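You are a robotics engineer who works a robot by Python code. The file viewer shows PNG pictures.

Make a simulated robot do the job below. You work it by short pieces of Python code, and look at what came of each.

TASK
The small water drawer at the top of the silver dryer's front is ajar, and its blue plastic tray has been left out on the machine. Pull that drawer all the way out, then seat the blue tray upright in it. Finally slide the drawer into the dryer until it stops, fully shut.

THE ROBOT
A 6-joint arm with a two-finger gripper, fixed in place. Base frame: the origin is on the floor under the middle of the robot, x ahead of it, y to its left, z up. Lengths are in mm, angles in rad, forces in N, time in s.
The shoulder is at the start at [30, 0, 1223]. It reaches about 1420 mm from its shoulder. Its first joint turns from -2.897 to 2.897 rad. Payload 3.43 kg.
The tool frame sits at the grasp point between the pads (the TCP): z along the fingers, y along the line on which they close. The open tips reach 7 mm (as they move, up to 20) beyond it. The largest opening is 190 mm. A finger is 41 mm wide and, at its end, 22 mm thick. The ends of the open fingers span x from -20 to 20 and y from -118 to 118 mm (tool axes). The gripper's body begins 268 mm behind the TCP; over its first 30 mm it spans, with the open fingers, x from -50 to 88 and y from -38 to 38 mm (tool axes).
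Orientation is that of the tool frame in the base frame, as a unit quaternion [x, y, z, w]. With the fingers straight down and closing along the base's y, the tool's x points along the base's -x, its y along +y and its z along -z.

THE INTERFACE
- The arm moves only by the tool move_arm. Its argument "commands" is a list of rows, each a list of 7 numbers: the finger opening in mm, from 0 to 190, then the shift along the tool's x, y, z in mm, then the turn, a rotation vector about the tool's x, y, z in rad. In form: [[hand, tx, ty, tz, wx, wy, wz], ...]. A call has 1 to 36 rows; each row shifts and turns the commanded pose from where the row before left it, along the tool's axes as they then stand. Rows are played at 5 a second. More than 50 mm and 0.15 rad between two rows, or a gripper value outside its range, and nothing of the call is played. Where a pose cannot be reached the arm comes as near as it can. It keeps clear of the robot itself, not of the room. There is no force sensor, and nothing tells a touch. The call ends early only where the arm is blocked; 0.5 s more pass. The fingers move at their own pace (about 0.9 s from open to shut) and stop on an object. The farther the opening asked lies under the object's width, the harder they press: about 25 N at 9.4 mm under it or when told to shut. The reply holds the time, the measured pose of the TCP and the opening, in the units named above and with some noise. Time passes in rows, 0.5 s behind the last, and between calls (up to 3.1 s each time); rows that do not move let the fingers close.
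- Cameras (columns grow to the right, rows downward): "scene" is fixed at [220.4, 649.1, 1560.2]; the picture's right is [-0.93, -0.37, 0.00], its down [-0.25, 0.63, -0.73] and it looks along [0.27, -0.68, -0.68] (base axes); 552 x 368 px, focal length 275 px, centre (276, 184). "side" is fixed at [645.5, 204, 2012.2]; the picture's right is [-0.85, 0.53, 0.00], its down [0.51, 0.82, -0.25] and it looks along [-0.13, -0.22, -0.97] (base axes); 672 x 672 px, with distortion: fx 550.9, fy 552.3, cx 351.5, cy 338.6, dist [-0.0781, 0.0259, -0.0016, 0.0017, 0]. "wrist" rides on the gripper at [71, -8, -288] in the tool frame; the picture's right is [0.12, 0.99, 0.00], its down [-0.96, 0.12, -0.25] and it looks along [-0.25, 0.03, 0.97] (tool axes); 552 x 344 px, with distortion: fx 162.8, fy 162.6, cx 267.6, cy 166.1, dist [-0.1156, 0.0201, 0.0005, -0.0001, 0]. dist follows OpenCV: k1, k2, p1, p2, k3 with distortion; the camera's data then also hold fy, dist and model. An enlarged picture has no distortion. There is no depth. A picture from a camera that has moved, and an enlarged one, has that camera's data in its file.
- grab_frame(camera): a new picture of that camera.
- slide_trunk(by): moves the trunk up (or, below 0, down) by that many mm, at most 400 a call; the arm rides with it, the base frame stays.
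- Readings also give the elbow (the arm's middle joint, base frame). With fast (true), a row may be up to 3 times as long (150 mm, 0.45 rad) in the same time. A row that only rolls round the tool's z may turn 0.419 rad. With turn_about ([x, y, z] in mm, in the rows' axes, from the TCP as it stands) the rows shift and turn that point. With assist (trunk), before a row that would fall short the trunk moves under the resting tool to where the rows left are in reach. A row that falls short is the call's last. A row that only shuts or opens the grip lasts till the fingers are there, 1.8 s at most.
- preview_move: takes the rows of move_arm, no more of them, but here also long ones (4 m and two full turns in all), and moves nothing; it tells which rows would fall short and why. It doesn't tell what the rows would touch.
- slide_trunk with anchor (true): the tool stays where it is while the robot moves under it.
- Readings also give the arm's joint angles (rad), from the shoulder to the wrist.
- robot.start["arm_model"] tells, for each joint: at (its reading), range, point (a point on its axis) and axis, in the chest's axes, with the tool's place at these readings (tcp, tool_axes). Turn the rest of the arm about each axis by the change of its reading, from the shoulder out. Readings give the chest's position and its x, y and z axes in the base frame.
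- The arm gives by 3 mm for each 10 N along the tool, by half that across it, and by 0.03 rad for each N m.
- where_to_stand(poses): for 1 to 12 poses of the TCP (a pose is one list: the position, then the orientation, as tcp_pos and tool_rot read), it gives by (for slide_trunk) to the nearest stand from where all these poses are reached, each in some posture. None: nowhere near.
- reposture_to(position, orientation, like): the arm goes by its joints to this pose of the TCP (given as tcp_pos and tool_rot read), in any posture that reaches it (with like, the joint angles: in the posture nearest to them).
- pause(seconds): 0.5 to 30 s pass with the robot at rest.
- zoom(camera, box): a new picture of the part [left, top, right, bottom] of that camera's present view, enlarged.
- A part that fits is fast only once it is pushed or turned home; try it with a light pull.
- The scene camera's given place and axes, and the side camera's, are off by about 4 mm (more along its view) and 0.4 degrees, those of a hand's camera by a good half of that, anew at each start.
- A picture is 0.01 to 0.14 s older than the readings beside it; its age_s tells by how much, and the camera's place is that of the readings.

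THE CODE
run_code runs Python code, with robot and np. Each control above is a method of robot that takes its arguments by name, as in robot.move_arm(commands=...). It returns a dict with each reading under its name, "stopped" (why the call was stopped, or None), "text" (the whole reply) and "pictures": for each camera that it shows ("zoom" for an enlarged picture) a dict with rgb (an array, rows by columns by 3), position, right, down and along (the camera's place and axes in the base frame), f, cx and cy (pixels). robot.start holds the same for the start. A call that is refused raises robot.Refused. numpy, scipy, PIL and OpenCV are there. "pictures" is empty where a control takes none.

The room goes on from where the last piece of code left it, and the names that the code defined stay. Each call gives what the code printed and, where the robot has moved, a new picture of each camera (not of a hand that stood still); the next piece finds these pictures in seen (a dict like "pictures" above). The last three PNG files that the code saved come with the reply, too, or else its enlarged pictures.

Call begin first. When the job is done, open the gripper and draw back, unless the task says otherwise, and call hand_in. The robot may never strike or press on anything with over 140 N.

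Request:
begin()

```text
The code runs in /workdir/runs/start0.
clock: 0.0
tcp_pos: [540.7, 187.7, 1260.9]
tool_rot: [0.0, 1.0, 0.0, 0.0]
grip_width: 189.8
joint angles: [-0.351, 0.14, 0.0, 1.78, 0.0, 1.222, 0.351]
elbow: [144.6, 42.3, 1782.2]
trunk travel left (down, up): [-200.0, 240.0]
chest position: [0.7, -0.1, 1221.3]
chest axes: [[1.0, 0.0, -0.0005], [0.0, 1.0, 0.0], [0.0005, 0.0, 1.0]]
at 0 s; pictures: scene, wrist, side
```

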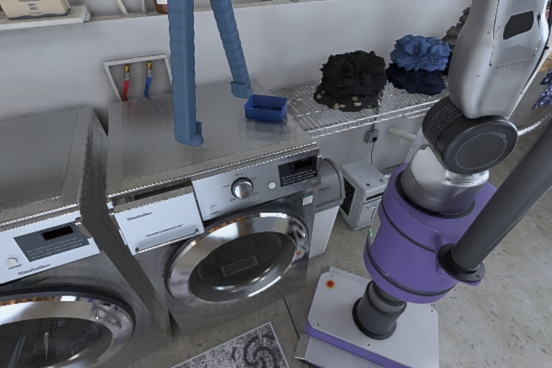

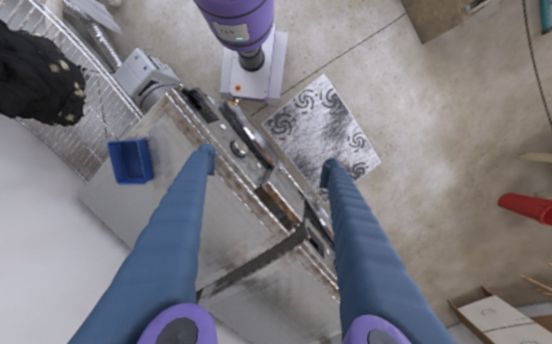

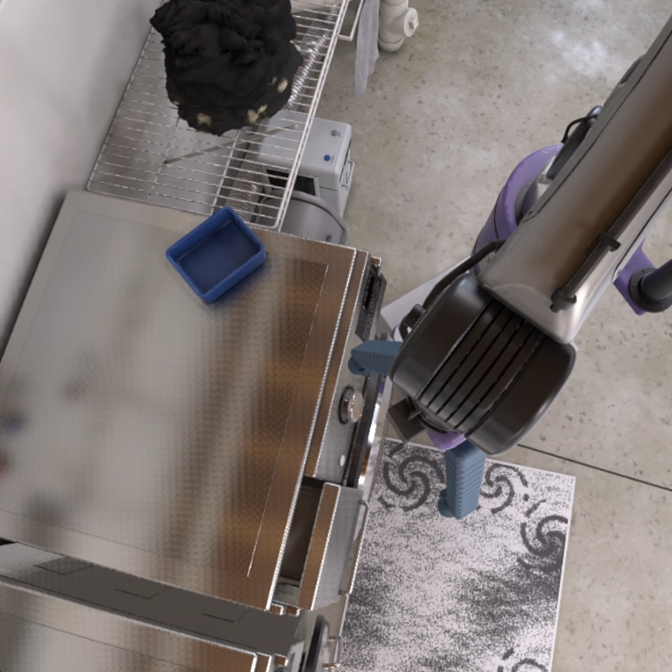

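```python
import json
print(robot.start.keys())
print(robot.start['text'])
print(robot.start['arm_model'])
for k,v in robot.start['pictures'].items():
    print(k,{a:b for a,b in v.items() if a!='rgb'})
from PIL import Image
z1=robot.zoom(camera='scene',box=[95,165,225,265])
z2=robot.zoom(camera='side',box=[250,460,400,630])
z3=robot.zoom(camera='side',box=[150,190,290,320])
print(z1['text'])
print(z1['pictures']['zoom']['rgb'].shape,{a:b for a,b in z1['pictures']['zoom'].items() if a!='rgb'})
```

```text
dict_keys(['stopped', 'text', 'clock', 'tcp_pos', 'tool_rot', 'grip_width', 'joint angles', 'elbow', 'trunk travel left (down, up)', 'chest position', 'chest axes', 'pictures', 'arm_model'])
clock: 0.0
tcp_pos: [540.7, 187.7, 1260.9]
tool_rot: [0.0, 1.0, 0.0, 0.0]
grip_width: 189.8
joint angles: [-0.351, 0.14, 0.0, 1.78, 0.0, 1.222, 0.351]
elbow: [144.6, 42.3, 1782.2]
trunk travel left (down, up): [-200.0, 240.0]
chest position: [0.7, -0.1, 1221.3]
chest axes: [[1.0, 0.0, -0.0005], [0.0, 1.0, 0.0], [0.0005, 0.0, 1.0]]
{'at': [-0.35133, 0.13998, 0.0, 1.77936, -0.00017, 1.22208, 0.35168], 'range': [[-2.86234, 2.86234], [-1.46608, 2.05949], [0.0, 0.0], [0.03491, 2.56563], [-2.86234, 2.86234], [-2.00713, 2.00713], [-3.00197, 3.00197]], 'point': [[29.4, 0.0, -176.5], [29.3, -0.1, 1.5], [51.6, 8.1, 170.9], [145.5, 42.6, 559.7], [281.4, 92.4, 555.1], [539.5, 187.0, 455.4], [539.5, 187.0, 385.4]], 'axis': [[0.0005, 0.0, -1.0], [-0.3442, 0.9389, -0.0001], [0.0, 0.0, 0.0], [-0.3442, 0.9389, -0.0001], [0.8826, 0.3235, -0.3411], [-0.3443, 0.9389, -0.0002], [0.0007, 0.0, -1.0]], 'slides': [False, False, False, False, False, False, False], 'tcp': [539.8, 187.0, 40.4], 'tool_axes': [[-1.0, 0.0002, -0.0007], [0.0002, 1.0, 0.0], [0.0007, 0.0, -1.0]]}
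scene {'position': array([ 220.4,  649.1, 1560.2]), 'right': array([-0.9297, -0.3683,  0.    ]), 'down': array([-0.2503,  0.6319, -0.7336]), 'along': array([ 0.2702, -0.682 , -0.6796]), 'f': 275.0, 'cx': 276.0, 'cy': 184.0, 'age_s': 0.038}
wrist {'position': array([ 469.3,  177. , 1546. ]), 'right': array([-0.1189,  0.9929, -0.001 ]), 'down': array([0.9625, 0.1155, 0.2456]), 'along': array([ 0.2439,  0.0282, -0.9694]), 'f': 162.8, 'cx': 267.6, 'cy': 166.1, 'fy': 162.6, 'dist': array([-1.156e-01,  2.010e-02,  5.000e-04, -1.000e-04,  0.000e+00]), 'model': 'radial', 'age_s': 0.048}
side {'position': array([ 645.5,  204. , 2012.2]), 'right': array([-0.8509,  0.5254,  0.    ]), 'down': array([ 0.5081,  0.8229, -0.2543]), 'along': array([-0.1336, -0.2164, -0.9671]), 'f': 550.9, 'cx': 351.5, 'cy': 338.6, 'fy': 552.3, 'dist': array([-0.0781,  0.0259, -0.0016,  0.0017,  0.    ]), 'model': 'radial', 'age_s': 0.1}
3.68 times; it has an f, cx and cy of its own
(368, 552, 3) {'position': array([ 220.4,  649.1, 1560.2]), 'right': array([-0.9297, -0.3683,  0.    ]), 'down': array([-0.2503,  0.6319, -0.7336]), 'along': array([ 0.2702, -0.682 , -0.6796]), 'f': 1012.0, 'cx': 702.9, 'cy': 69.9, 'age_s': 0.038}
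at 0 s; pictures: 002_zoom.png, 003_zoom.png, 004_zoom.png
```

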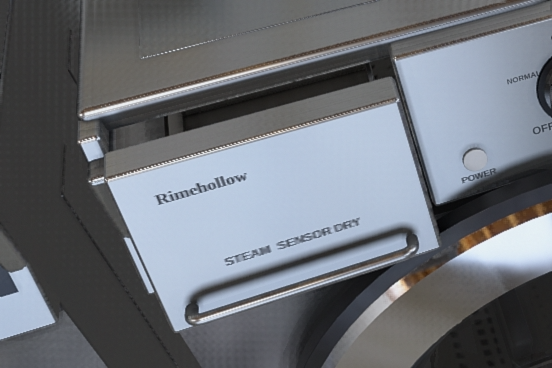

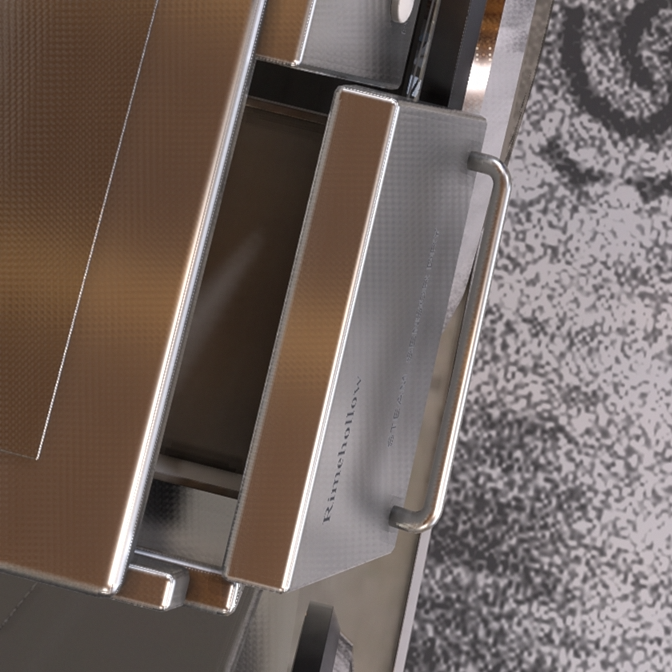

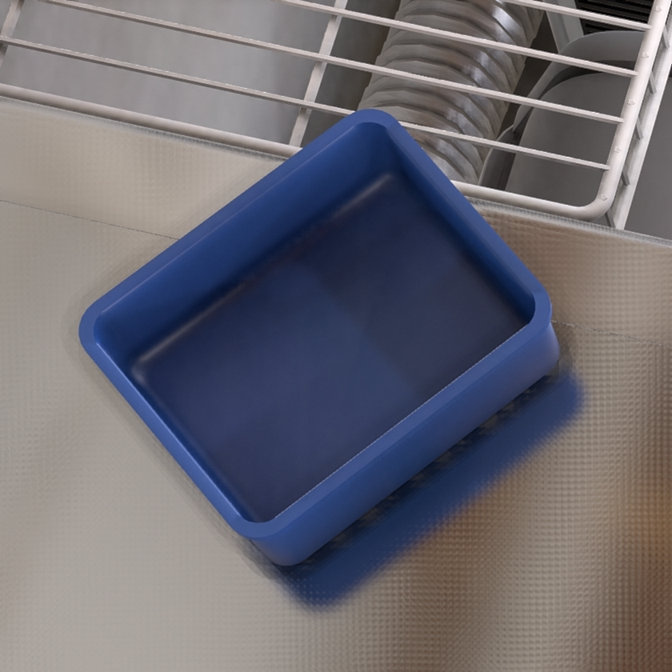

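```python
import cv2
from scipy.spatial.transform import Rotation as Rot
from scipy.optimize import least_squares
np.set_printoptions(precision=3,suppress=True)
def K(c): return np.array([[c['f'],0,c['cx']],[0,c.get('fy',c['f']),c['cy']],[0,0,1.]])
def Rc(c): return np.array([c['right'],c['down'],c['along']],float)
def ray(c,u,v):
    d=c.get('dist',None)
    if d is not None:
        p=cv2.undistortPointsIter(np.array([[[u,v]]],float),K(c),np.array(d,float),None,None,(3,100,1e-9))[0,0]
    else:
        p=np.array([(u-c['cx'])/c['f'],(v-c['cy'])/c.get('fy',c['f'])])
    r=Rc(c).T@np.array([p[0],p[1],1.]); return np.array(c['position'],float), r/np.linalg.norm(r)
def proj(c,P):
    P=np.atleast_2d(np.array(P,float))
    q=(P-c['position'])@Rc(c).T
    d=c.get('dist',None)
    d=np.zeros(5) if d is None else np.array(d,float)
    return cv2.projectPoints(q.reshape(-1,1,3),np.zeros(3),np.zeros(3),K(c),d)[0].reshape(-1,2)
def tri(*obs):
    A=np.zeros((3,3));b=np.zeros(3);rs=[]
    for c,u,v in obs:
        o,r=ray(c,u,v);M=np.eye(3)-np.outer(r,r);A+=M;b+=M@o;rs.append((o,M))
    P=np.linalg.solve(A,b)
    return P,[round(float(np.linalg.norm(M@(P-o))),1) for o,M in rs]
def onz(c,u,v,z):
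    o,r=ray(c,u,v);return o+r*(z-o[2])/r[2]
Z1,Z2,Z3=[z['pictures']['zoom'] for z in (z1,z2,z3)]
for n,a,b in [('handle L base',(192,309),(397,517)),('handle R base',(412,238),(473,160)),('front top L',(106,180),(288,590)),('front top R',(398,98),(395,99)),('back top R',(392,77),(340,88)),('back top L',(104,154),(228,578)),('bottom L',(175,331),(393,551)),('bottom R',(439,247),(487,118)),('dryer top corner',(81,116),(115,592)),('panel top L',(394,58),(299,65))]:
    print(n,*tri((Z1,*a),(Z2,*b)))
z4=robot.zoom(camera='scene',box=[220,78,312,139]);Z4=z4['pictures']['zoom']
z5=robot.zoom(camera='wrist',box=[80,125,180,195]);Z5=z5['pictures']['zoom']
z6=robot.zoom(camera='wrist',box=[230,150,350,250]);Z6=z6['pictures']['zoom']
```

```text
handle L base [772.953 368.887 868.785] [1.3, 1.3]
handle R base [649.433 243.086 868.175] [1.2, 1.2]
front top L [816.708 351.749 988.722] [1.0, 1.0]
front top R [665.965 196.371 986.96 ] [0.8, 0.8]
back top R [684.996 177.936 987.359] [1.5, 1.5]
back top L [836.647 333.151 990.302] [1.1, 1.1]
bottom L [784.728 383.659 851.68 ] [1.6, 1.6]
bottom R [632.825 230.46  849.033] [0.3, 0.3]
dryer top corner [881.285 310.927 993.674] [1.6, 1.6]
panel top L [695.973 158.655 988.627] [1.6, 1.6]
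at 0 s; pictures: 005_zoom.png, 006_zoom.png, 007_zoom.png
```

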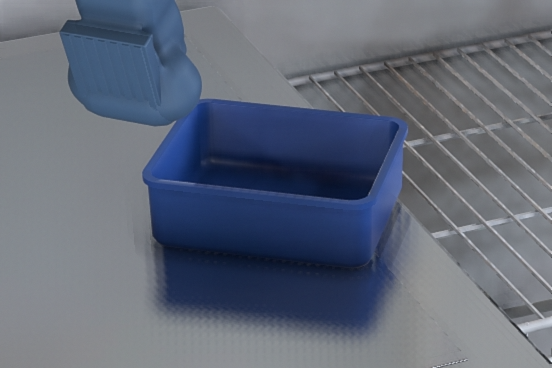

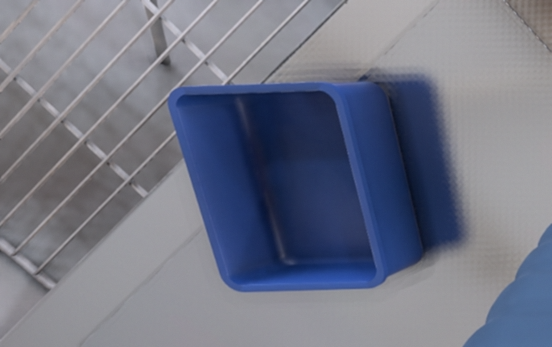

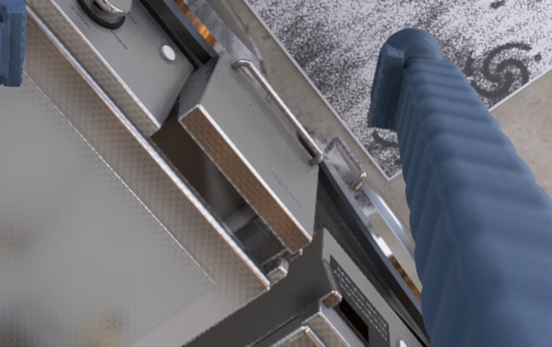

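```python
for n,a,b,c in [('bar L',(195,320),(428,517),(319,157)),('bar R',(412,251),(502,176),(247,64)),('handle L base',(192,309),(397,517),(314,161)),('handle R base',(412,238),(473,160),(237,65)),('front top L',(106,180),(288,590),(310,240)),('front top R',(398,98),(395,99),(197,104)),('back top R',(392,77),(340,88),(181,118)),('back top L',(104,154),(228,578),(293,255))]:
    print(n,*tri((Z1,*a),(Z2,*b)),*tri((Z1,*a),(Z2,*b),(Z6,*c)))
# tray corners (outer rim, approx)
for n,a,b,c in [('near-left(scene)',(144,178),(256,536),(383,284)),('near-right',(372,203),(551,310),(339,85)),('far right',(406,121),(376,109),(170,90)),('far left',(200,100),(80,330),(228,289))]:
    print(n,*tri((Z4,*a),(Z3,*b)),*tri((Z4,*a),(Z3,*b),(Z5,*c)))
print(tri((Z4,368,266),(Z3,558,360)),tri((Z4,155,241),(Z3,287,564)))
```

```text
bar L [759.812 377.113 872.648] [0.5, 0.5] [759.646 378.17  875.475] [2.0, 1.1, 2.5]
bar R [640.243 257.166 871.512] [2.0, 2.0] [640.262 259.919 875.947] [4.2, 2.1, 4.4]
handle L base [772.953 368.887 868.785] [1.3, 1.3] [770.388 371.292 873.22 ] [2.4, 3.5, 4.0]
handle R base [649.433 243.086 868.175] [1.2, 1.2] [647.403 246.69  873.031] [2.4, 4.1, 4.7]
front top L [816.708 351.749 988.722] [1.0, 1.0] [816.531 352.351 990.238] [1.8, 0.5, 1.5]
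front top R [665.965 196.371 986.96 ] [0.8, 0.8] [665.316 198.285 988.916] [1.7, 1.8, 2.4]
back top R [684.996 177.936 987.359] [1.5, 1.5] [683.703 181.058 990.236] [2.8, 3.0, 3.9]
back top L [836.647 333.151 990.302] [1.1, 1.1] [836.308 334.191 992.821] [2.6, 0.7, 2.4]
near-left(scene) [ 704.688 -227.123 1047.715] [2.3, 2.3] [ 705.659 -224.665 1048.181] [4.4, 1.1, 4.2]
near-right [ 556.749 -251.833 1045.863] [4.1, 4.1] [ 557.234 -249.397 1044.856] [6.1, 3.0, 4.8]
far right [ 574.72  -366.978 1047.283] [3.6, 3.6] [ 575.202 -366.233 1046.558] [4.6, 2.7, 2.2]
far left [ 722.062 -344.199 1046.936] [5.0, 5.0] [ 723.402 -342.487 1047.738] [6.9, 3.2, 3.7]
(array([ 560.395, -253.21 ,  998.576]), [5.1, 5.1]) (array([ 702.446, -230.696, 1000.447]), [2.4, 2.4])
at 0 s; pictures: none, as the robot has not moved
```

```python
ez=np.array([0,0,1.])
a=np.array([0.698,0.716,0]);a/=np.linalg.norm(a);n=np.cross(ez,a)
print(a,n)
S={'r':robot.start,'grip':190}
def cur():
    r=S['r'];return np.array(r['tcp_pos'],float),Rot.from_quat(r['tool_rot']).as_matrix()
def rows_to(p0,R0,p1,R1,grip,step=30,astep=0.1,minrows=1):
    rv=Rot.from_matrix(R0.T@R1).as_rotvec()
    N=int(max(minrows,np.ceil(np.linalg.norm(p1-p0)/step),np.ceil(np.linalg.norm(rv)/astep)))
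    rows=[];R=R0.copy();dR=Rot.from_rotvec(rv/N).as_matrix()
    for i in range(N):
        t=R.T@((p1-p0)/N);rows.append([float(grip),*map(float,t),*map(float,rv/N)]);R=R@dR
    return rows
def show(r):
    print('t',r['clock'],'tcp',r['tcp_pos'],'rot',r['tool_rot'],'grip',r['grip_width'],'q',r['joint angles'],'elb',r['elbow'],'stopped',r['stopped'])
def play(rows):
    for i in range(0,len(rows),36):
        r=robot.move_arm(commands=rows[i:i+36]);S['r']=r;S['grip']=rows[min(i+35,len(rows)-1)][0]
        if r['stopped']: print(r['text']);break
    show(r);return r
def goto(p1,R1=None,grip=None,step=30,astep=0.1,minrows=1):
    p0,R0=cur()
    if R1 is None:R1=R0
    if grip is None:grip=S['grip']
    r=play(rows_to(p0,R0,np.array(p1,float),R1,grip,step,astep,minrows))
    p,R=cur();print(' err',p-np.array(p1),Rot.from_matrix(R1.T@R).as_rotvec());return r
def setgrip(g,nrows=1): return play([[g,0,0,0,0,0,0]]*nrows)
def Rhandle(t):
    z=-n*np.cos(t)-ez*np.sin(t);x=-a;y=np.cross(z,x);return np.array([x,y,z]).T
def quat(R): return list(map(float,Rot.from_matrix(R).as_quat()))
Rh=Rhandle(np.radians(18));H=np.array([700,318,873.])
for d in (150,0):
    print(robot.where_to_stand(poses=[[*map(float,H-Rh[:,2]*d),*quat(Rh)]])['text'])
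print(robot.where_to_stand(poses=[[*map(float,H+n*250),*quat(Rh)]])['text'])
r=setgrip(8)
print(r['text'])
F1=robot.zoom(camera='scene',box=[150,60,270,150])['pictures']['zoom']
F2=robot.zoom(camera='wrist',box=[210,110,330,200])['pictures']['zoom']
p,R=cur()
print(proj(F1,[p,p+R[:,2]*20]),proj(F2,[p,p+R[:,2]*20]))
```

```text
[0.698 0.716 0.   ] [-0.716  0.698  0.   ]
by: 0.0
by: 0.0
by: -100.0
t 1.9 tcp [540.4, 188.5, 1260.6] rot [0.0, 1.0, 0.0, -0.001] grip 6.9 q [-0.353, 0.14, 0.0, 1.777, 0.0, 1.225, 0.353] elb [144.6, 42.3, 1782.2] stopped None
clock: 1.9
tcp_pos: [540.4, 188.5, 1260.6]
tool_rot: [0.0, 1.0, 0.0, -0.001]
grip_width: 6.9
joint angles: [-0.353, 0.14, 0.0, 1.777, 0.0, 1.225, 0.353]
elbow: [144.6, 42.3, 1782.2]
joints allow a turn about the tool's z of: [2.618, -3.316]
trunk travel left (down, up): [-200.0, 240.0]
chest position: [0.6, -0.1, 1221.3]
chest axes: [[1.0, 0.0, -0.0004], [0.0, 1.0, -0.0001], [0.0004, 0.0001, 1.0]]
[[307.947 225.319]
 [313.246 258.233]] [[271.217 215.245]
 [270.94  205.727]]
at 2 s; pictures: scene, wrist, side, 012_zoom.png, 013_zoom.png
```

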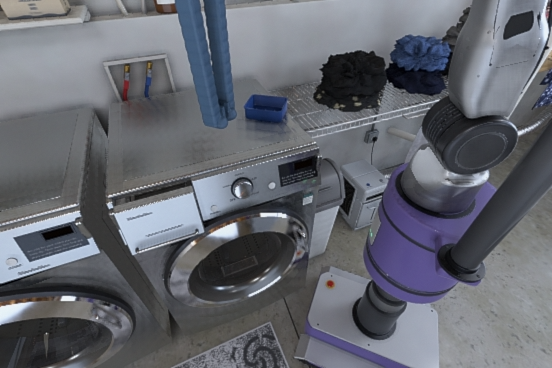

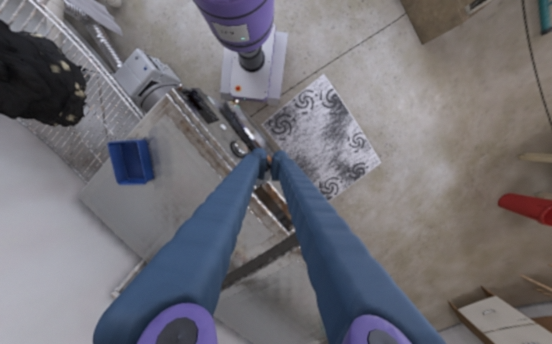

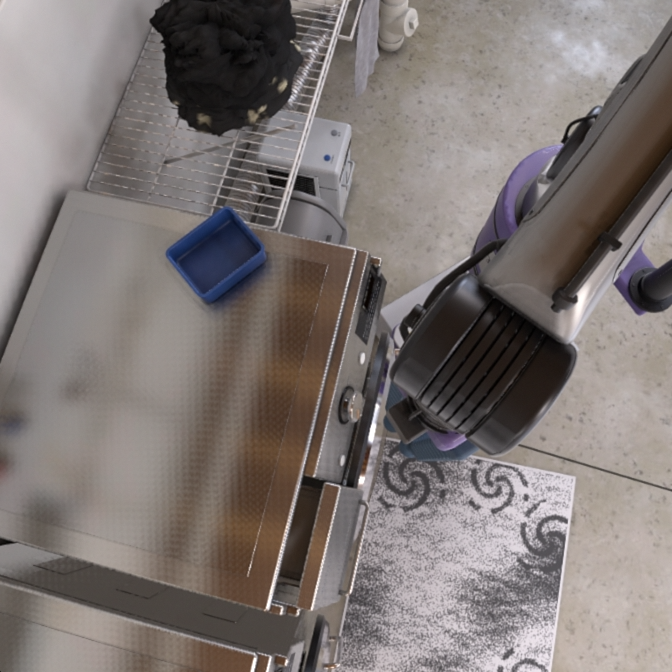

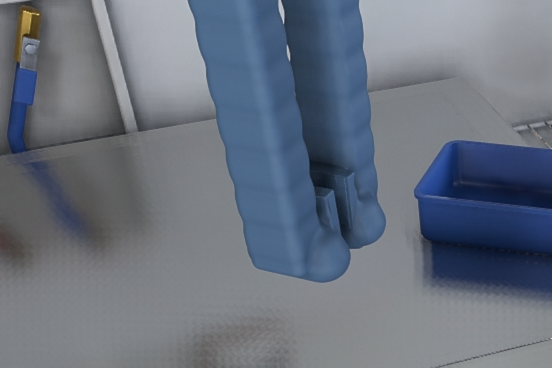

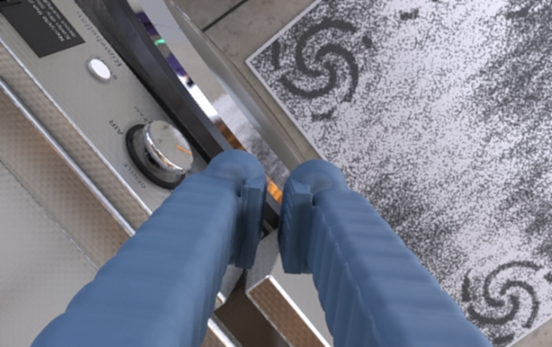

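```python
p0,R0=cur()
P1=np.array([540,440,1100.]);P2=H-Rh[:,2]*150
rows=rows_to(p0,R0,P1,Rh,50,40,0.1)+rows_to(P1,Rh,P2,Rh,50,30)
print(len(rows));print(robot.preview_move(commands=rows)['text'])
```

```text
22
every row is in reach
at 2 s; pictures: scene, wrist, side
```

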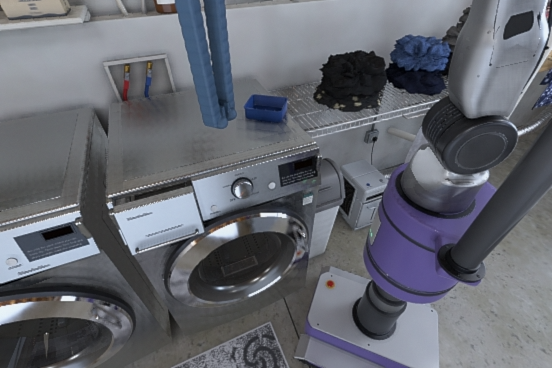

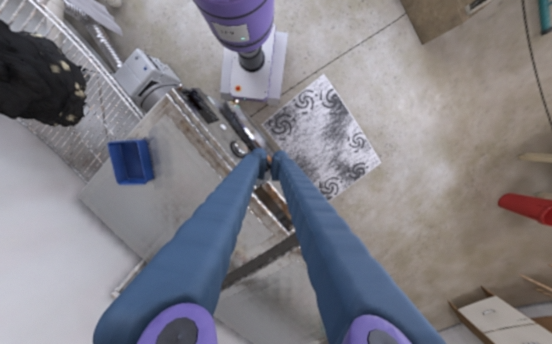

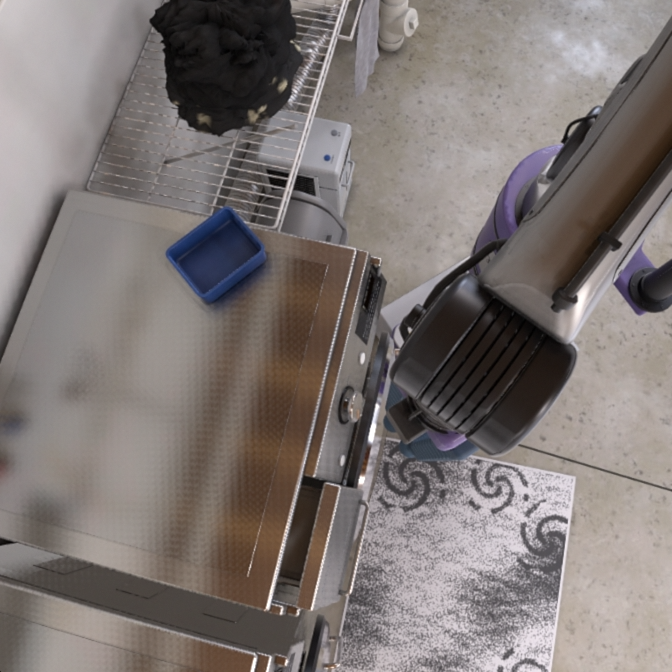

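```python
ref0=dict(seen)
E1=robot.zoom(camera='side',box=[290,220,410,340])['pictures']['zoom']
E2=robot.zoom(camera='scene',box=[255,125,347,186])['pictures']['zoom']
r=play(rows)
W1=robot.zoom(camera='wrist',box=[200,100,340,240])['pictures']['zoom']
```

```text
t 6.9 tcp [599.9, 416.2, 919.1] rot [-0.314, 0.744, -0.543, 0.231] grip 49.2 q [-1.18, 1.134, 0.0, 1.599, -1.105, 1.435, 1.192] elb [235.3, 495.9, 1425.6] stopped None
at 7 s; pictures: scene, wrist, side, 017_zoom.png, 018_zoom.png, 020_zoom.png
```

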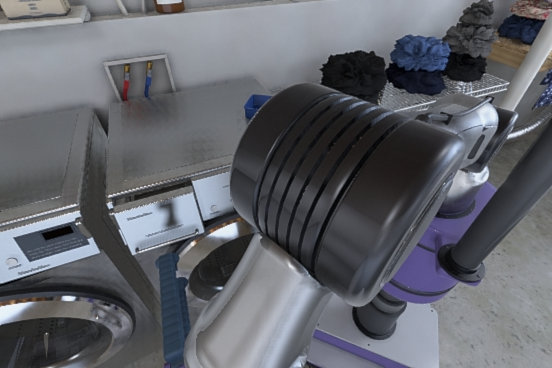

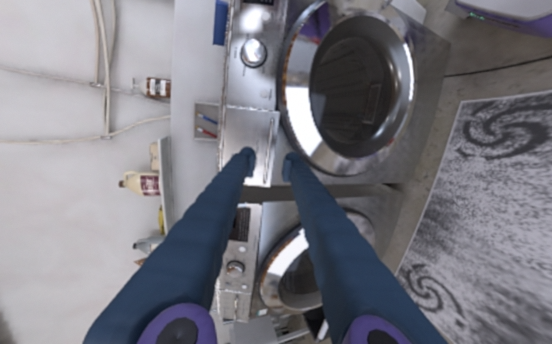

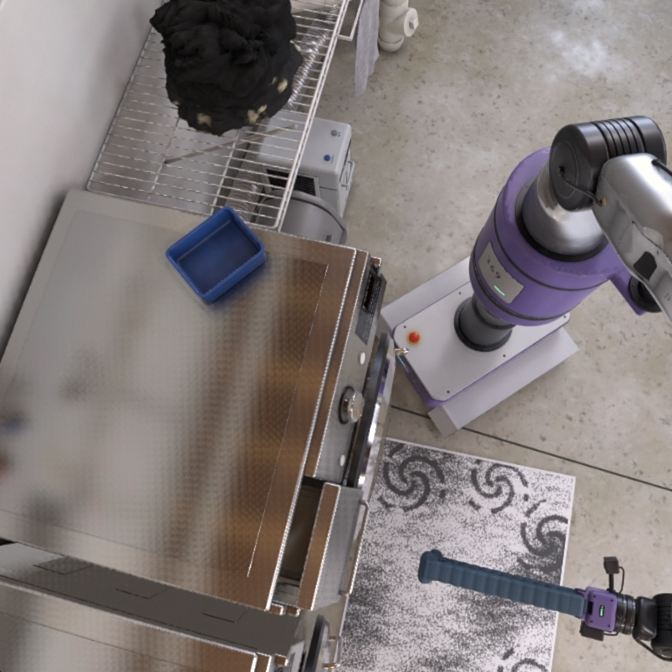

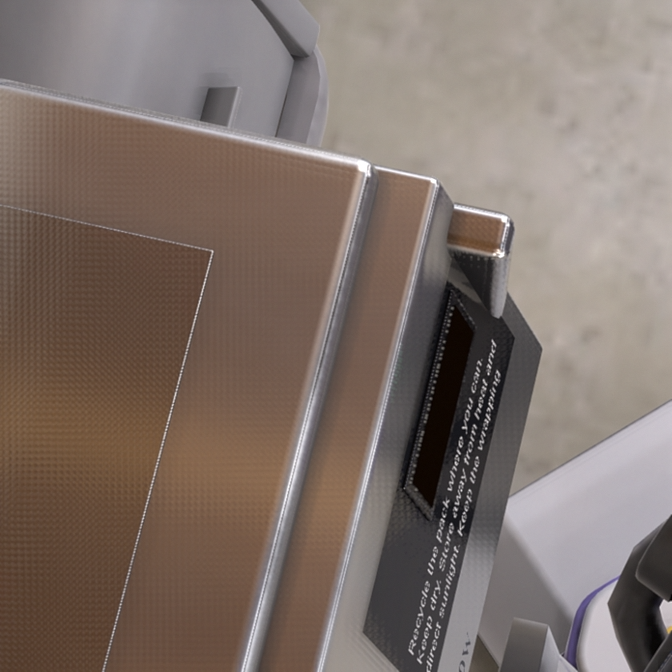

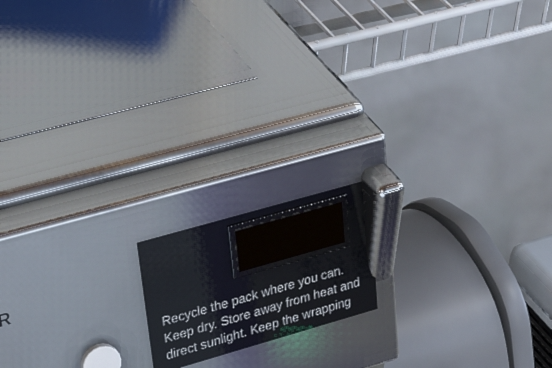

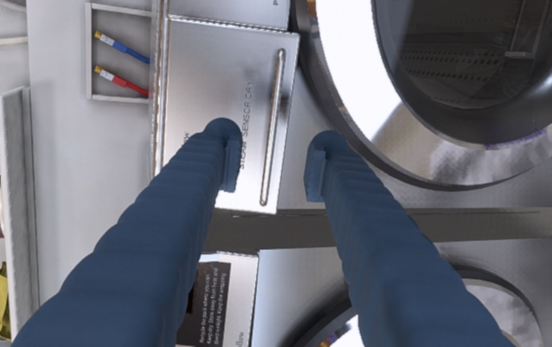

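```python
A=onz(E1,213,251,997);B=onz(Z2,37,458,997);d=B-A;print(A,B,d/np.linalg.norm(d),np.degrees(np.arctan2(d[1],d[0])))
A=onz(E2,257,78,997);B=onz(Z1,141,57,997);d=B-A;print(A,B,d/np.linalg.norm(d),np.degrees(np.arctan2(d[1],d[0])))
print(tri((E1,213,251),(E2,257,78)),tri((Z2,37,458),(Z1,141,57)))
print(tri((Z1,195,320),(Z2,428,517),(W1,264,202)),tri((Z1,412,251),(Z2,502,176),(W1,282,54)))
print(proj(W1,[[760,377,873],[640,257,872],H]))
r=goto(H-Rh[:,2]*60,Rh,50,20)
W2=robot.zoom(camera='wrist',box=[200,85,340,225])['pictures']['zoom']
S2=robot.zoom(camera='side',box=[300,485,415,600])['pictures']['zoom']
C2=robot.zoom(camera='scene',box=[115,205,215,275])['pictures']['zoom']
```

```text
[ 465.571 -176.061  997.   ] [884.297 245.499 997.   ] [0.705 0.709 0.   ] 45.193251442751134
[ 461.703 -178.166  997.   ] [883.884 241.09  997.   ] [0.71  0.705 0.   ] 44.800848568825316
(array([ 463.555, -177.623,  996.053]), [2.1, 2.1]) (array([882.526, 244.002, 999.428]), [1.8, 1.8])
(array([761.027, 377.979, 869.833]), [2.2, 0.6, 2.3]) (array([640.787, 257.167, 869.827]), [2.4, 1.7, 0.9])
[[260.985 199.112]
 [279.935  52.381]
 [269.684 130.107]]
t 8.4 tcp [658.4, 356.7, 891.9] rot [-0.312, 0.747, -0.541, 0.229] grip 49.2 q [-1.072, 1.15, 0.0, 1.662, -1.211, 1.358, 1.251] elb [289.1, 473.2, 1413.5] stopped None
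 err [-0.74  -1.133  0.359] [-0.001  0.002  0.005]
at 8 s; pictures: scene, wrist, side, 023_zoom.png, 024_zoom.png, 025_zoom.png
```

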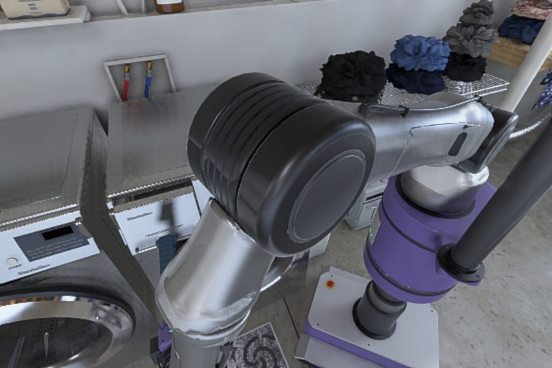

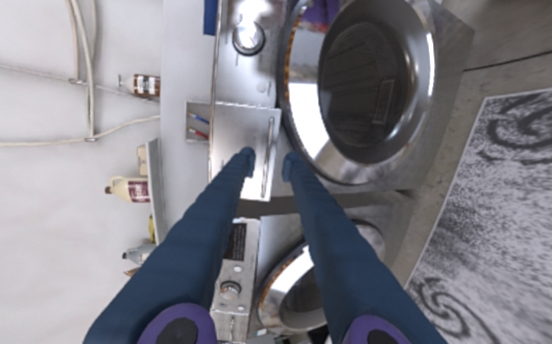

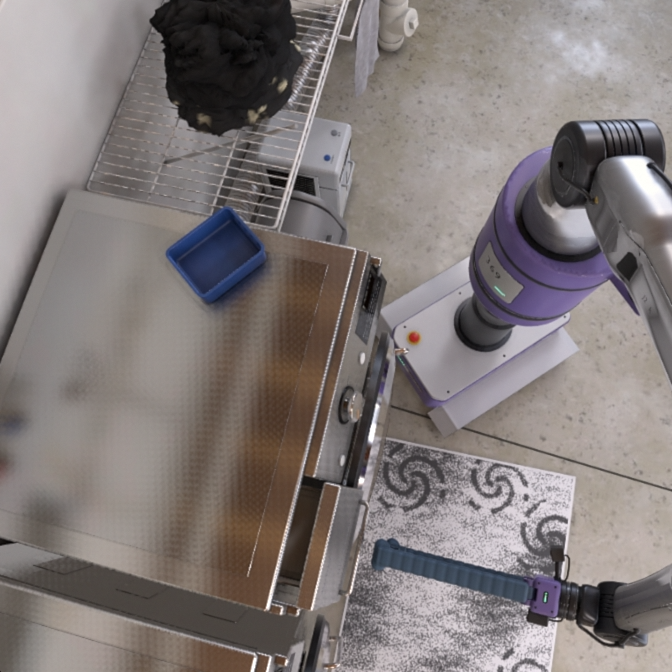

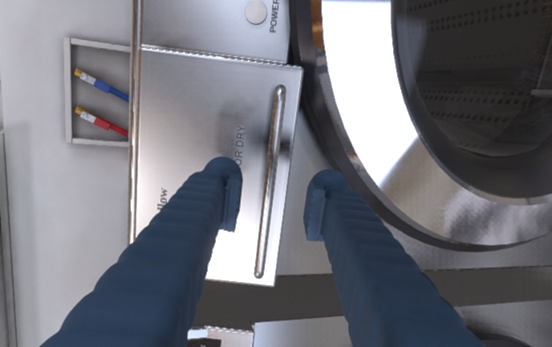

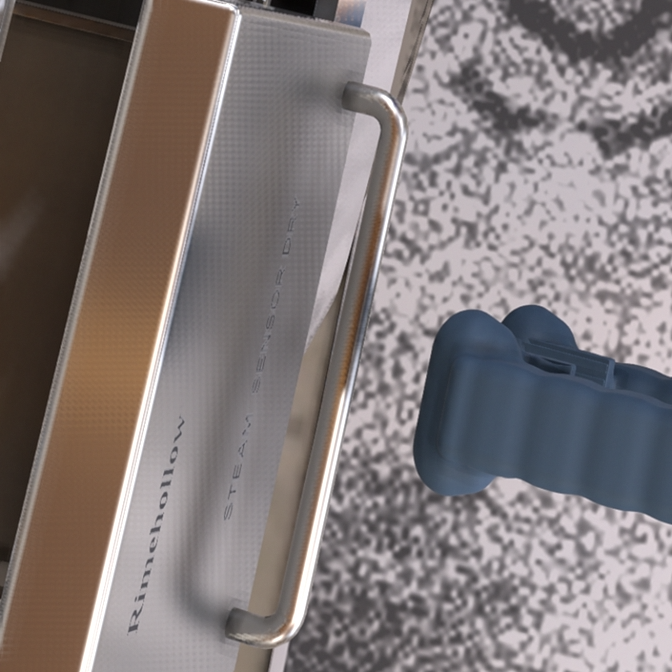

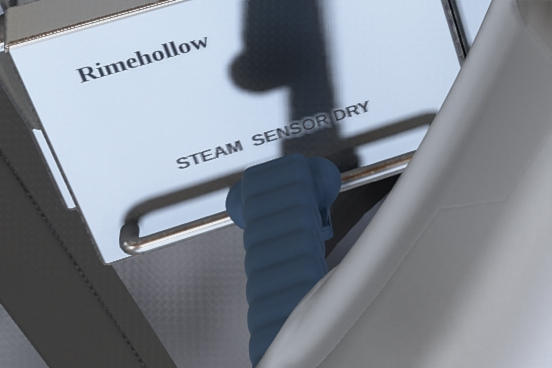

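```python
a=np.array([1,1,0])/np.sqrt(2);n=np.cross(ez,a);D=np.array([a,n,ez])
def toD(P): return D@np.array(P)
def frD(q): return D.T@np.array(q,float)
Rh=Rhandle(np.radians(18))
for nm,o in [('barL',[(S2,287,630),(W2,259,273),(C2,132,246)]),('barR',[(S2,395,115),(W2,281,91)]),('baseL',[(S2,234,624),(C2,130,228)]),('botR',[(S2,371,35),(W2,303,67)]),('botL',[(W2,274,286),(C2,105,263),(Z2,393,551)]),('topR',[(S2,240,10),(W2,141,47)])]:
    P,e=tri(*o);print(nm,toD(P),e)
print('baseR',toD(onz(S2,347,96,866)),'baseL',toD(onz(S2,230,624,866)))
p,R=cur();print(toD(p),toD(H))
print(proj(S2,[p+R[:,2]*20-R[:,1]*36,p+R[:,2]*20+R[:,1]*36,p-R[:,1]*36]),proj(W2,[p,p-R[:,1]*25,p+R[:,1]*25]))
```

```text
barL [ 806.095 -269.646  871.651] [0.6, 2.5, 2.8]
barR [ 635.127 -270.643  869.972] [0.2, 0.2]
baseL [ 807.09  -287.073  869.716] [1.5, 1.5]
botR [ 611.156 -284.413  846.767] [0.1, 0.1]
botL [ 828.164 -283.602  848.201] [3.0, 3.3, 0.4]
topR [ 611.817 -330.047  986.342] [0.1, 0.1]
baseR [ 633.091 -288.449  866.   ] baseL [ 809.596 -288.148  866.   ]
[ 717.784 -213.334  891.9  ] [ 719.835 -270.115  873.   ]
[[423.801 395.929]
 [478.613 387.087]
 [481.408 411.988]] [[265.883 199.501]
 [233.699 195.747]
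 [297.891 203.235]]
at 8 s; pictures: none, as the robot has not moved
```

```python
p,R=cur()
for c in (W2,seen['wrist']):
    print(R.T@(c['position']-p),R.T@c['right'],R.T@c['down'],R.T@c['along'],c['f'],c['cx'],c['cy'])
c=robot.start['pictures']['wrist'];R_=Rot.from_quat(robot.start['tool_rot']).as_matrix();print(R_.T@(c['position']-robot.start['tcp_pos']),R_.T@c['right'],R_.T@c['down'],R_.T@c['along'])
for i in range(3):
    r=robot.pause(seconds=0.5);S['r']=r;show(r);p,R=cur()
    c=robot.grab_frame(camera='wrist')['pictures']['wrist'];print(c['position'],R.T@(c['position']-p),R.T@c['along'])
```

```text
[  71.463   -6.535 -287.702] [ 0.12   0.993 -0.003] [-0.962  0.116 -0.249] [-0.246  0.032  0.969] 383.3 269.6 202.1
[  71.463   -6.535 -287.702] [ 0.12   0.993 -0.003] [-0.962  0.116 -0.249] [-0.246  0.032  0.969] 162.8 267.6 166.1
[  71.4  -10.7 -285.1] [0.119 0.993 0.001] [-0.963  0.116 -0.246] [-0.244  0.028  0.969]
t 8.9 tcp [658.9, 357.0, 892.1] rot [-0.316, 0.747, -0.539, 0.226] grip 49.2 q [-1.07, 1.148, 0.0, 1.66, -1.208, 1.356, 1.239] elb [290.9, 467.4, 1416.1] stopped None
[415.4 495.3 988.5] [  71.207   -5.518 -287.422] [-0.243  0.028  0.97 ]
t 9.4 tcp [658.9, 357.0, 892.1] rot [-0.316, 0.747, -0.539, 0.226] grip 49.2 q [-1.07, 1.148, 0.0, 1.66, -1.208, 1.356, 1.239] elb [290.9, 467.4, 1416.1] stopped None
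[415.3 495.2 988.6] [  71.349   -5.612 -287.455] [-0.243  0.028  0.97 ]
t 9.9 tcp [658.8, 357.0, 892.1] rot [-0.314, 0.747, -0.541, 0.227] grip 49.2 q [-1.07, 1.148, 0.0, 1.66, -1.208, 1.356, 1.239] elb [290.9, 467.4, 1416.1] stopped None
[415.3 495.2 988.5] [  71.812   -7.066 -287.189] [-0.245  0.033  0.969]
at 10 s; pictures: scene, wrist, side
```

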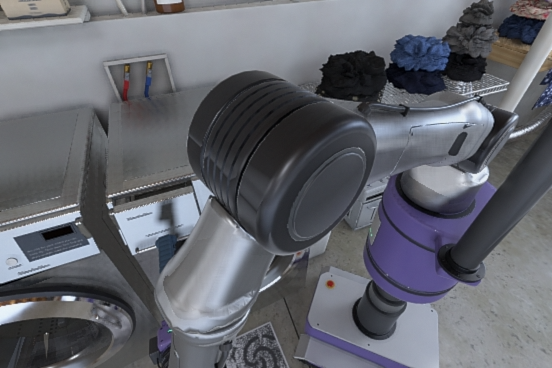

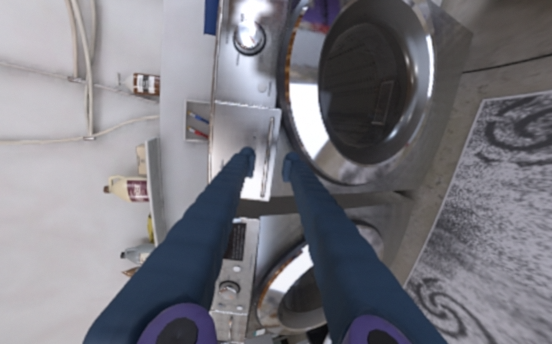

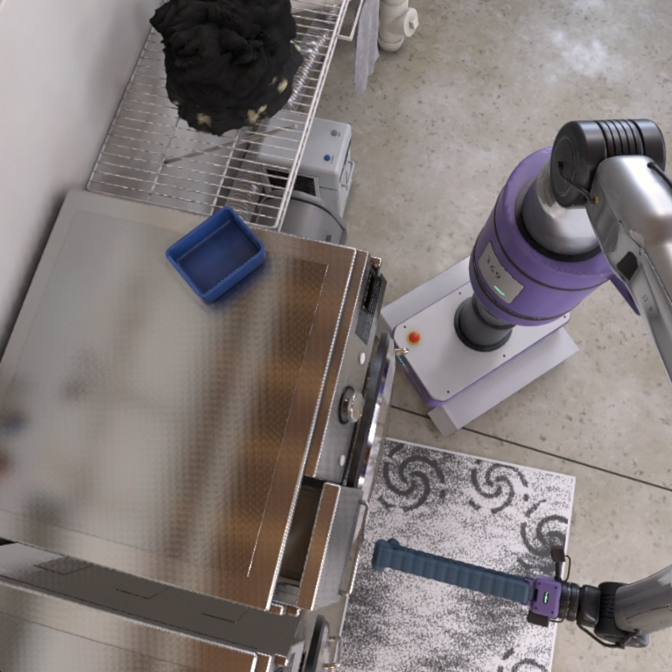

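```python
H=frD([720.5,-270,874])
r=goto(H-Rh[:,2]*9,Rh,30,10)
W3=robot.zoom(camera='wrist',box=[222,135,316,193])['pictures']['zoom']
S3=robot.zoom(camera='side',box=[300,485,415,600])['pictures']['zoom']
C3=robot.zoom(camera='scene',box=[115,205,215,275])['pictures']['zoom']
```

```text
t 11.5 tcp [695.0, 326.4, 877.7] rot [-0.309, 0.748, -0.542, 0.226] grip 29.5 q [-1.005, 1.169, 0.0, 1.663, -1.267, 1.333, 1.264] elb [320.0, 457.5, 1404.8] stopped None
 err [0.663 1.796 0.919] [-0.001 -0.001  0.003]
at 11 s; pictures: scene, wrist, side, 035_zoom.png, 036_zoom.png, 037_zoom.png
```

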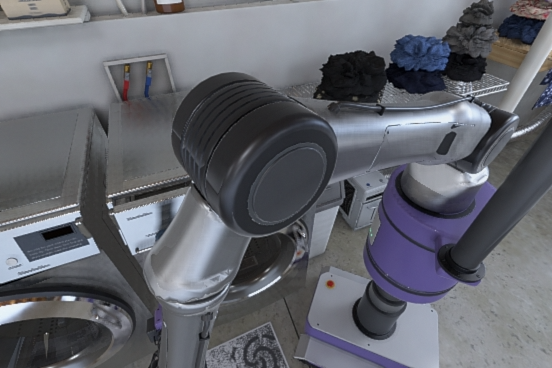

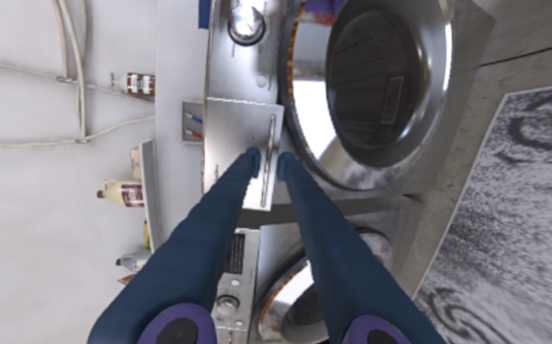

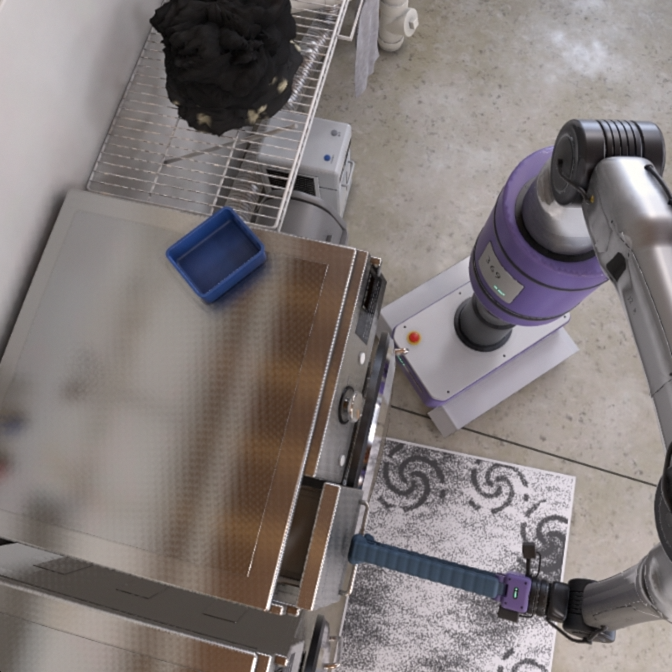

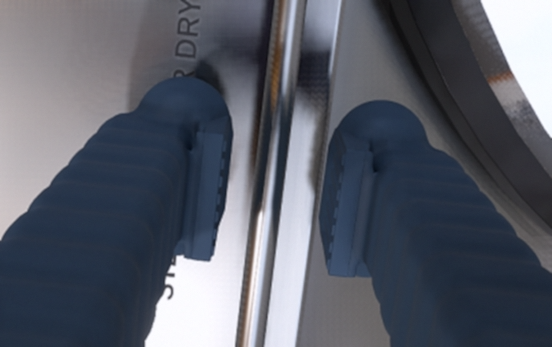

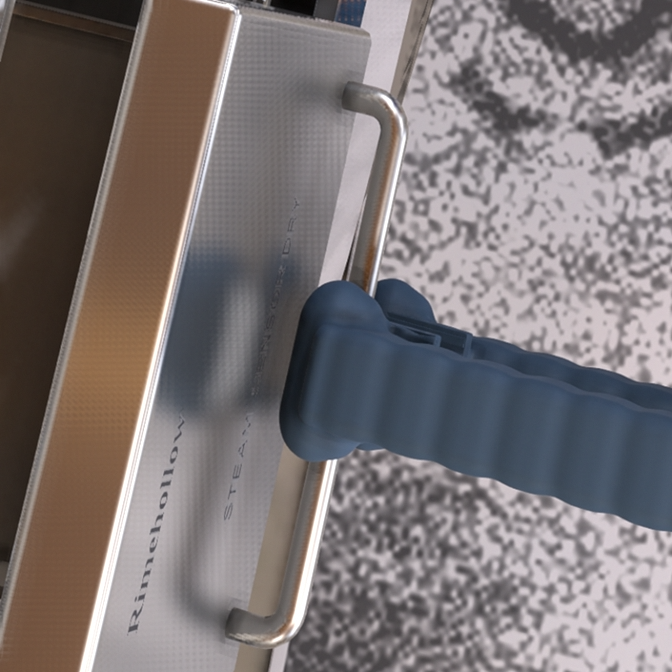

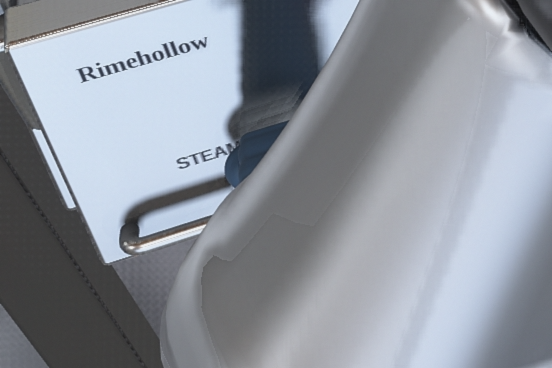

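```python
play([[30,0,-0.5,3,0,0,0],[30,0,0,0,0,0,0]])
setgrip(0);setgrip(0)
pg,Rg=cur();print(toD(pg))
def shiftrows(v,N,grip,R):
    t=R.T@np.array(v)/N;return [[float(grip),*map(float,t),0,0,0]]*N
S4a=robot.zoom(camera='side',box=[300,485,415,600])['pictures']['zoom']
play(shiftrows(n*30,6,0,Rh));print(toD(cur()[0]))
S4=robot.zoom(camera='side',box=[300,485,415,600])['pictures']['zoom']
W4=robot.zoom(camera='wrist',box=[222,135,316,193])['pictures']['zoom']
```

```text
t 12.0 tcp [697.0, 324.6, 876.7] rot [-0.309, 0.748, -0.542, 0.226] grip 29.5 q [-1.0, 1.169, 0.0, 1.665, -1.271, 1.332, 1.264] elb [322.4, 455.1, 1403.2] stopped None
t 12.8 tcp [695.5, 323.4, 878.1] rot [-0.311, 0.748, -0.541, 0.225] grip 10.1 q [-1.0, 1.168, 0.0, 1.665, -1.271, 1.332, 1.262] elb [323.5, 458.5, 1407.5] stopped None
t 13.1 tcp [695.5, 323.4, 878.1] rot [-0.311, 0.748, -0.541, 0.225] grip 10.1 q [-1.0, 1.168, 0.0, 1.665, -1.271, 1.332, 1.262] elb [323.5, 458.5, 1407.5] stopped None
[ 720.471 -263.114  878.1  ]
t 14.7 tcp [675.2, 345.6, 879.4] rot [-0.311, 0.748, -0.541, 0.225] grip 10.1 q [-1.042, 1.173, 0.0, 1.646, -1.23, 1.349, 1.25] elb [303.3, 469.2, 1403.2] stopped None
[ 721.815 -233.062  879.4  ]
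at 15 s; pictures: scene, wrist, side, 042_zoom.png, 044_zoom.png, 045_zoom.png
```

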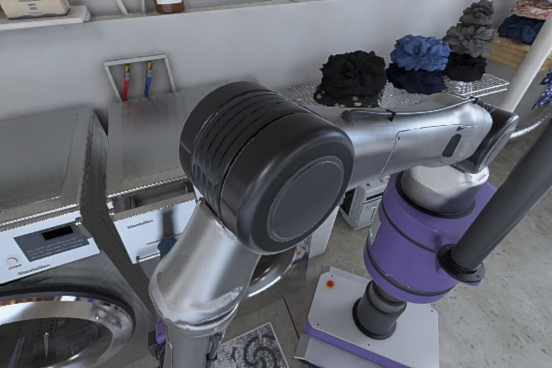

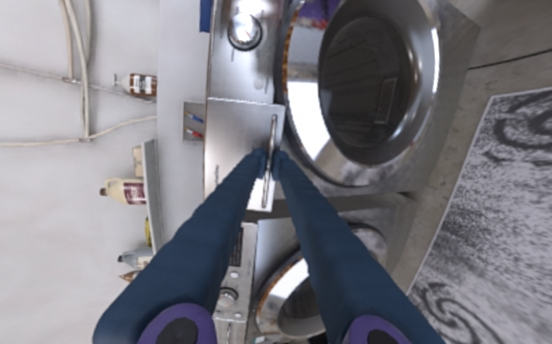

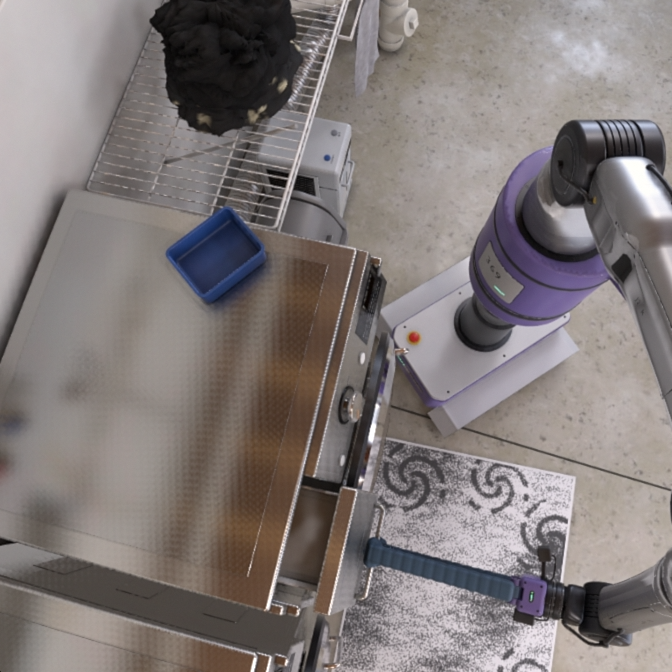

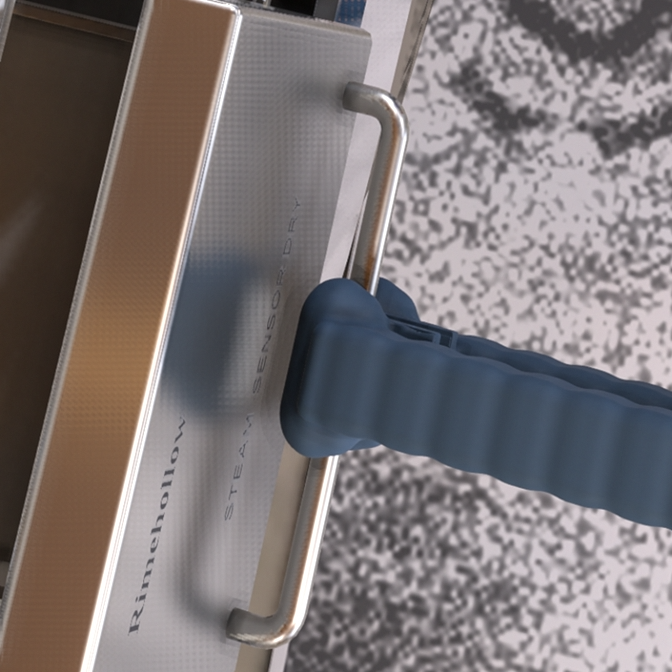

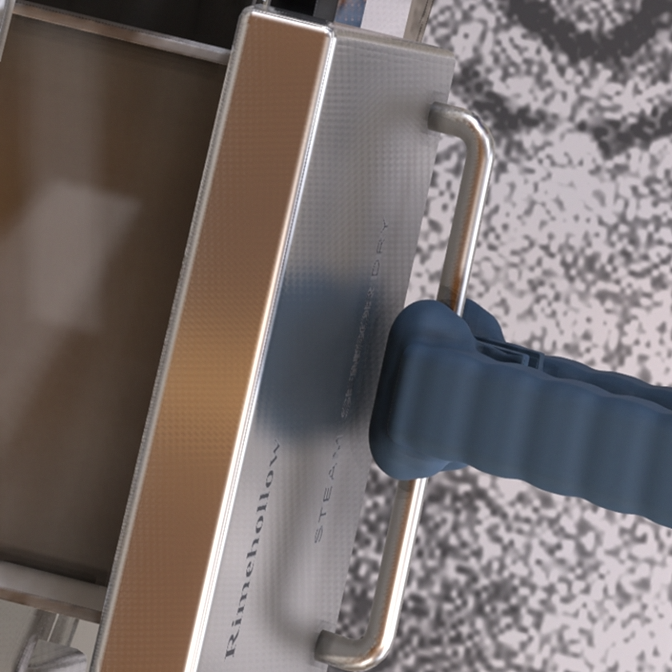

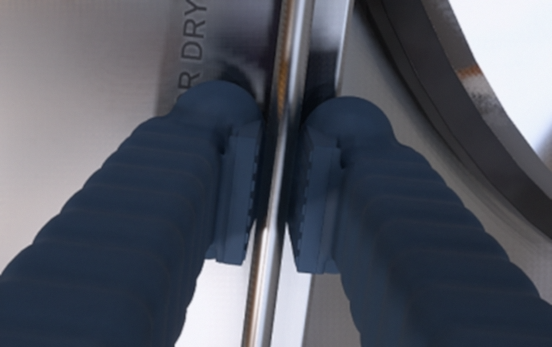

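```python
def ortho(c,z,arange,nrange,res=0.5):
    aa=np.arange(arange[0],arange[1],res);nn=np.arange(nrange[0],nrange[1],res)
    Nn,Aa=np.meshgrid(nn,aa)
    P=np.stack([Aa.ravel(),Nn.ravel(),np.full(Aa.size,z)],1)@D
    q=(P-c['position'])@Rc(c).T
    x=q[:,0]/q[:,2];y=q[:,1]/q[:,2]
    d=c.get('dist',None)
    if d is not None:
        r2=x*x+y*y;k=1+d[0]*r2+d[1]*r2*r2
        x,y=x*k+2*d[2]*x*y+d[3]*(r2+2*x*x),y*k+d[2]*(r2+2*y*y)+2*d[3]*x*y
    u=(x*c['f']+c['cx']).reshape(Aa.shape).astype('f4');v=(y*c.get('fy',c['f'])+c['cy']).reshape(Aa.shape).astype('f4')
    return cv2.remap(np.ascontiguousarray(c['rgb']),u,v,cv2.INTER_LINEAR)
def sidez(): return robot.zoom(camera='side',box=[265,465,465,665])['pictures']['zoom']
def frontpos(c):
    o=ortho(c,987,(625,700),(-400,-80),0.25).astype(float)
    pr=o.mean(0);g=pr.mean(1)
    return pr
c=sidez();o=ortho(c,987,(580,880),(-420,-120));Image.fromarray(o).save('o.png')
pr=frontpos(c);g=pr.mean(1)
print([(round(-400+i*.25,1),pr[i].astype(int).tolist()) for i in range(240,480,6)])
```

```text
[(-340.0, [62, 51, 42]), (-338.5, [60, 49, 40]), (-337.0, [58, 47, 39]), (-335.5, [56, 45, 37]), (-334.0, [55, 44, 36]), (-332.5, [53, 42, 34]), (-331.0, [50, 40, 33]), (-329.5, [133, 125, 121]), (-328.0, [146, 137, 131]), (-326.5, [116, 96, 83]), (-325.0, [115, 88, 72]), (-323.5, [115, 87, 70]), (-322.0, [115, 88, 70]), (-320.5, [114, 86, 68]), (-319.0, [114, 86, 68]), (-317.5, [114, 86, 68]), (-316.0, [114, 85, 67]), (-314.5, [114, 85, 66]), (-313.0, [114, 85, 66]), (-311.5, [114, 85, 66]), (-310.0, [114, 85, 67]), (-308.5, [114, 85, 66]), (-307.0, [115, 85, 67]), (-305.5, [115, 86, 67]), (-304.0, [115, 86, 67]), (-302.5, [122, 94, 77]), (-301.0, [222, 205, 194]), (-299.5, [202, 197, 199]), (-298.0, [150, 149, 154]), (-296.5, [115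, 112, 116]), (-295.0, [112, 109, 113]), (-293.5, [111, 109, 113]), (-292.0, [110, 108, 112]), (-290.5, [109, 107, 111]), (-289.0, [108, 106, 110]), (-287.5, [107, 105, 108]), (-286.0, [106, 104, 107]), (-284.5, [106, 103, 106]), (-283.0, [106, 103, 106]), (-281.5, [106, 103, 106])]
at 15 s; pictures: o.png
```

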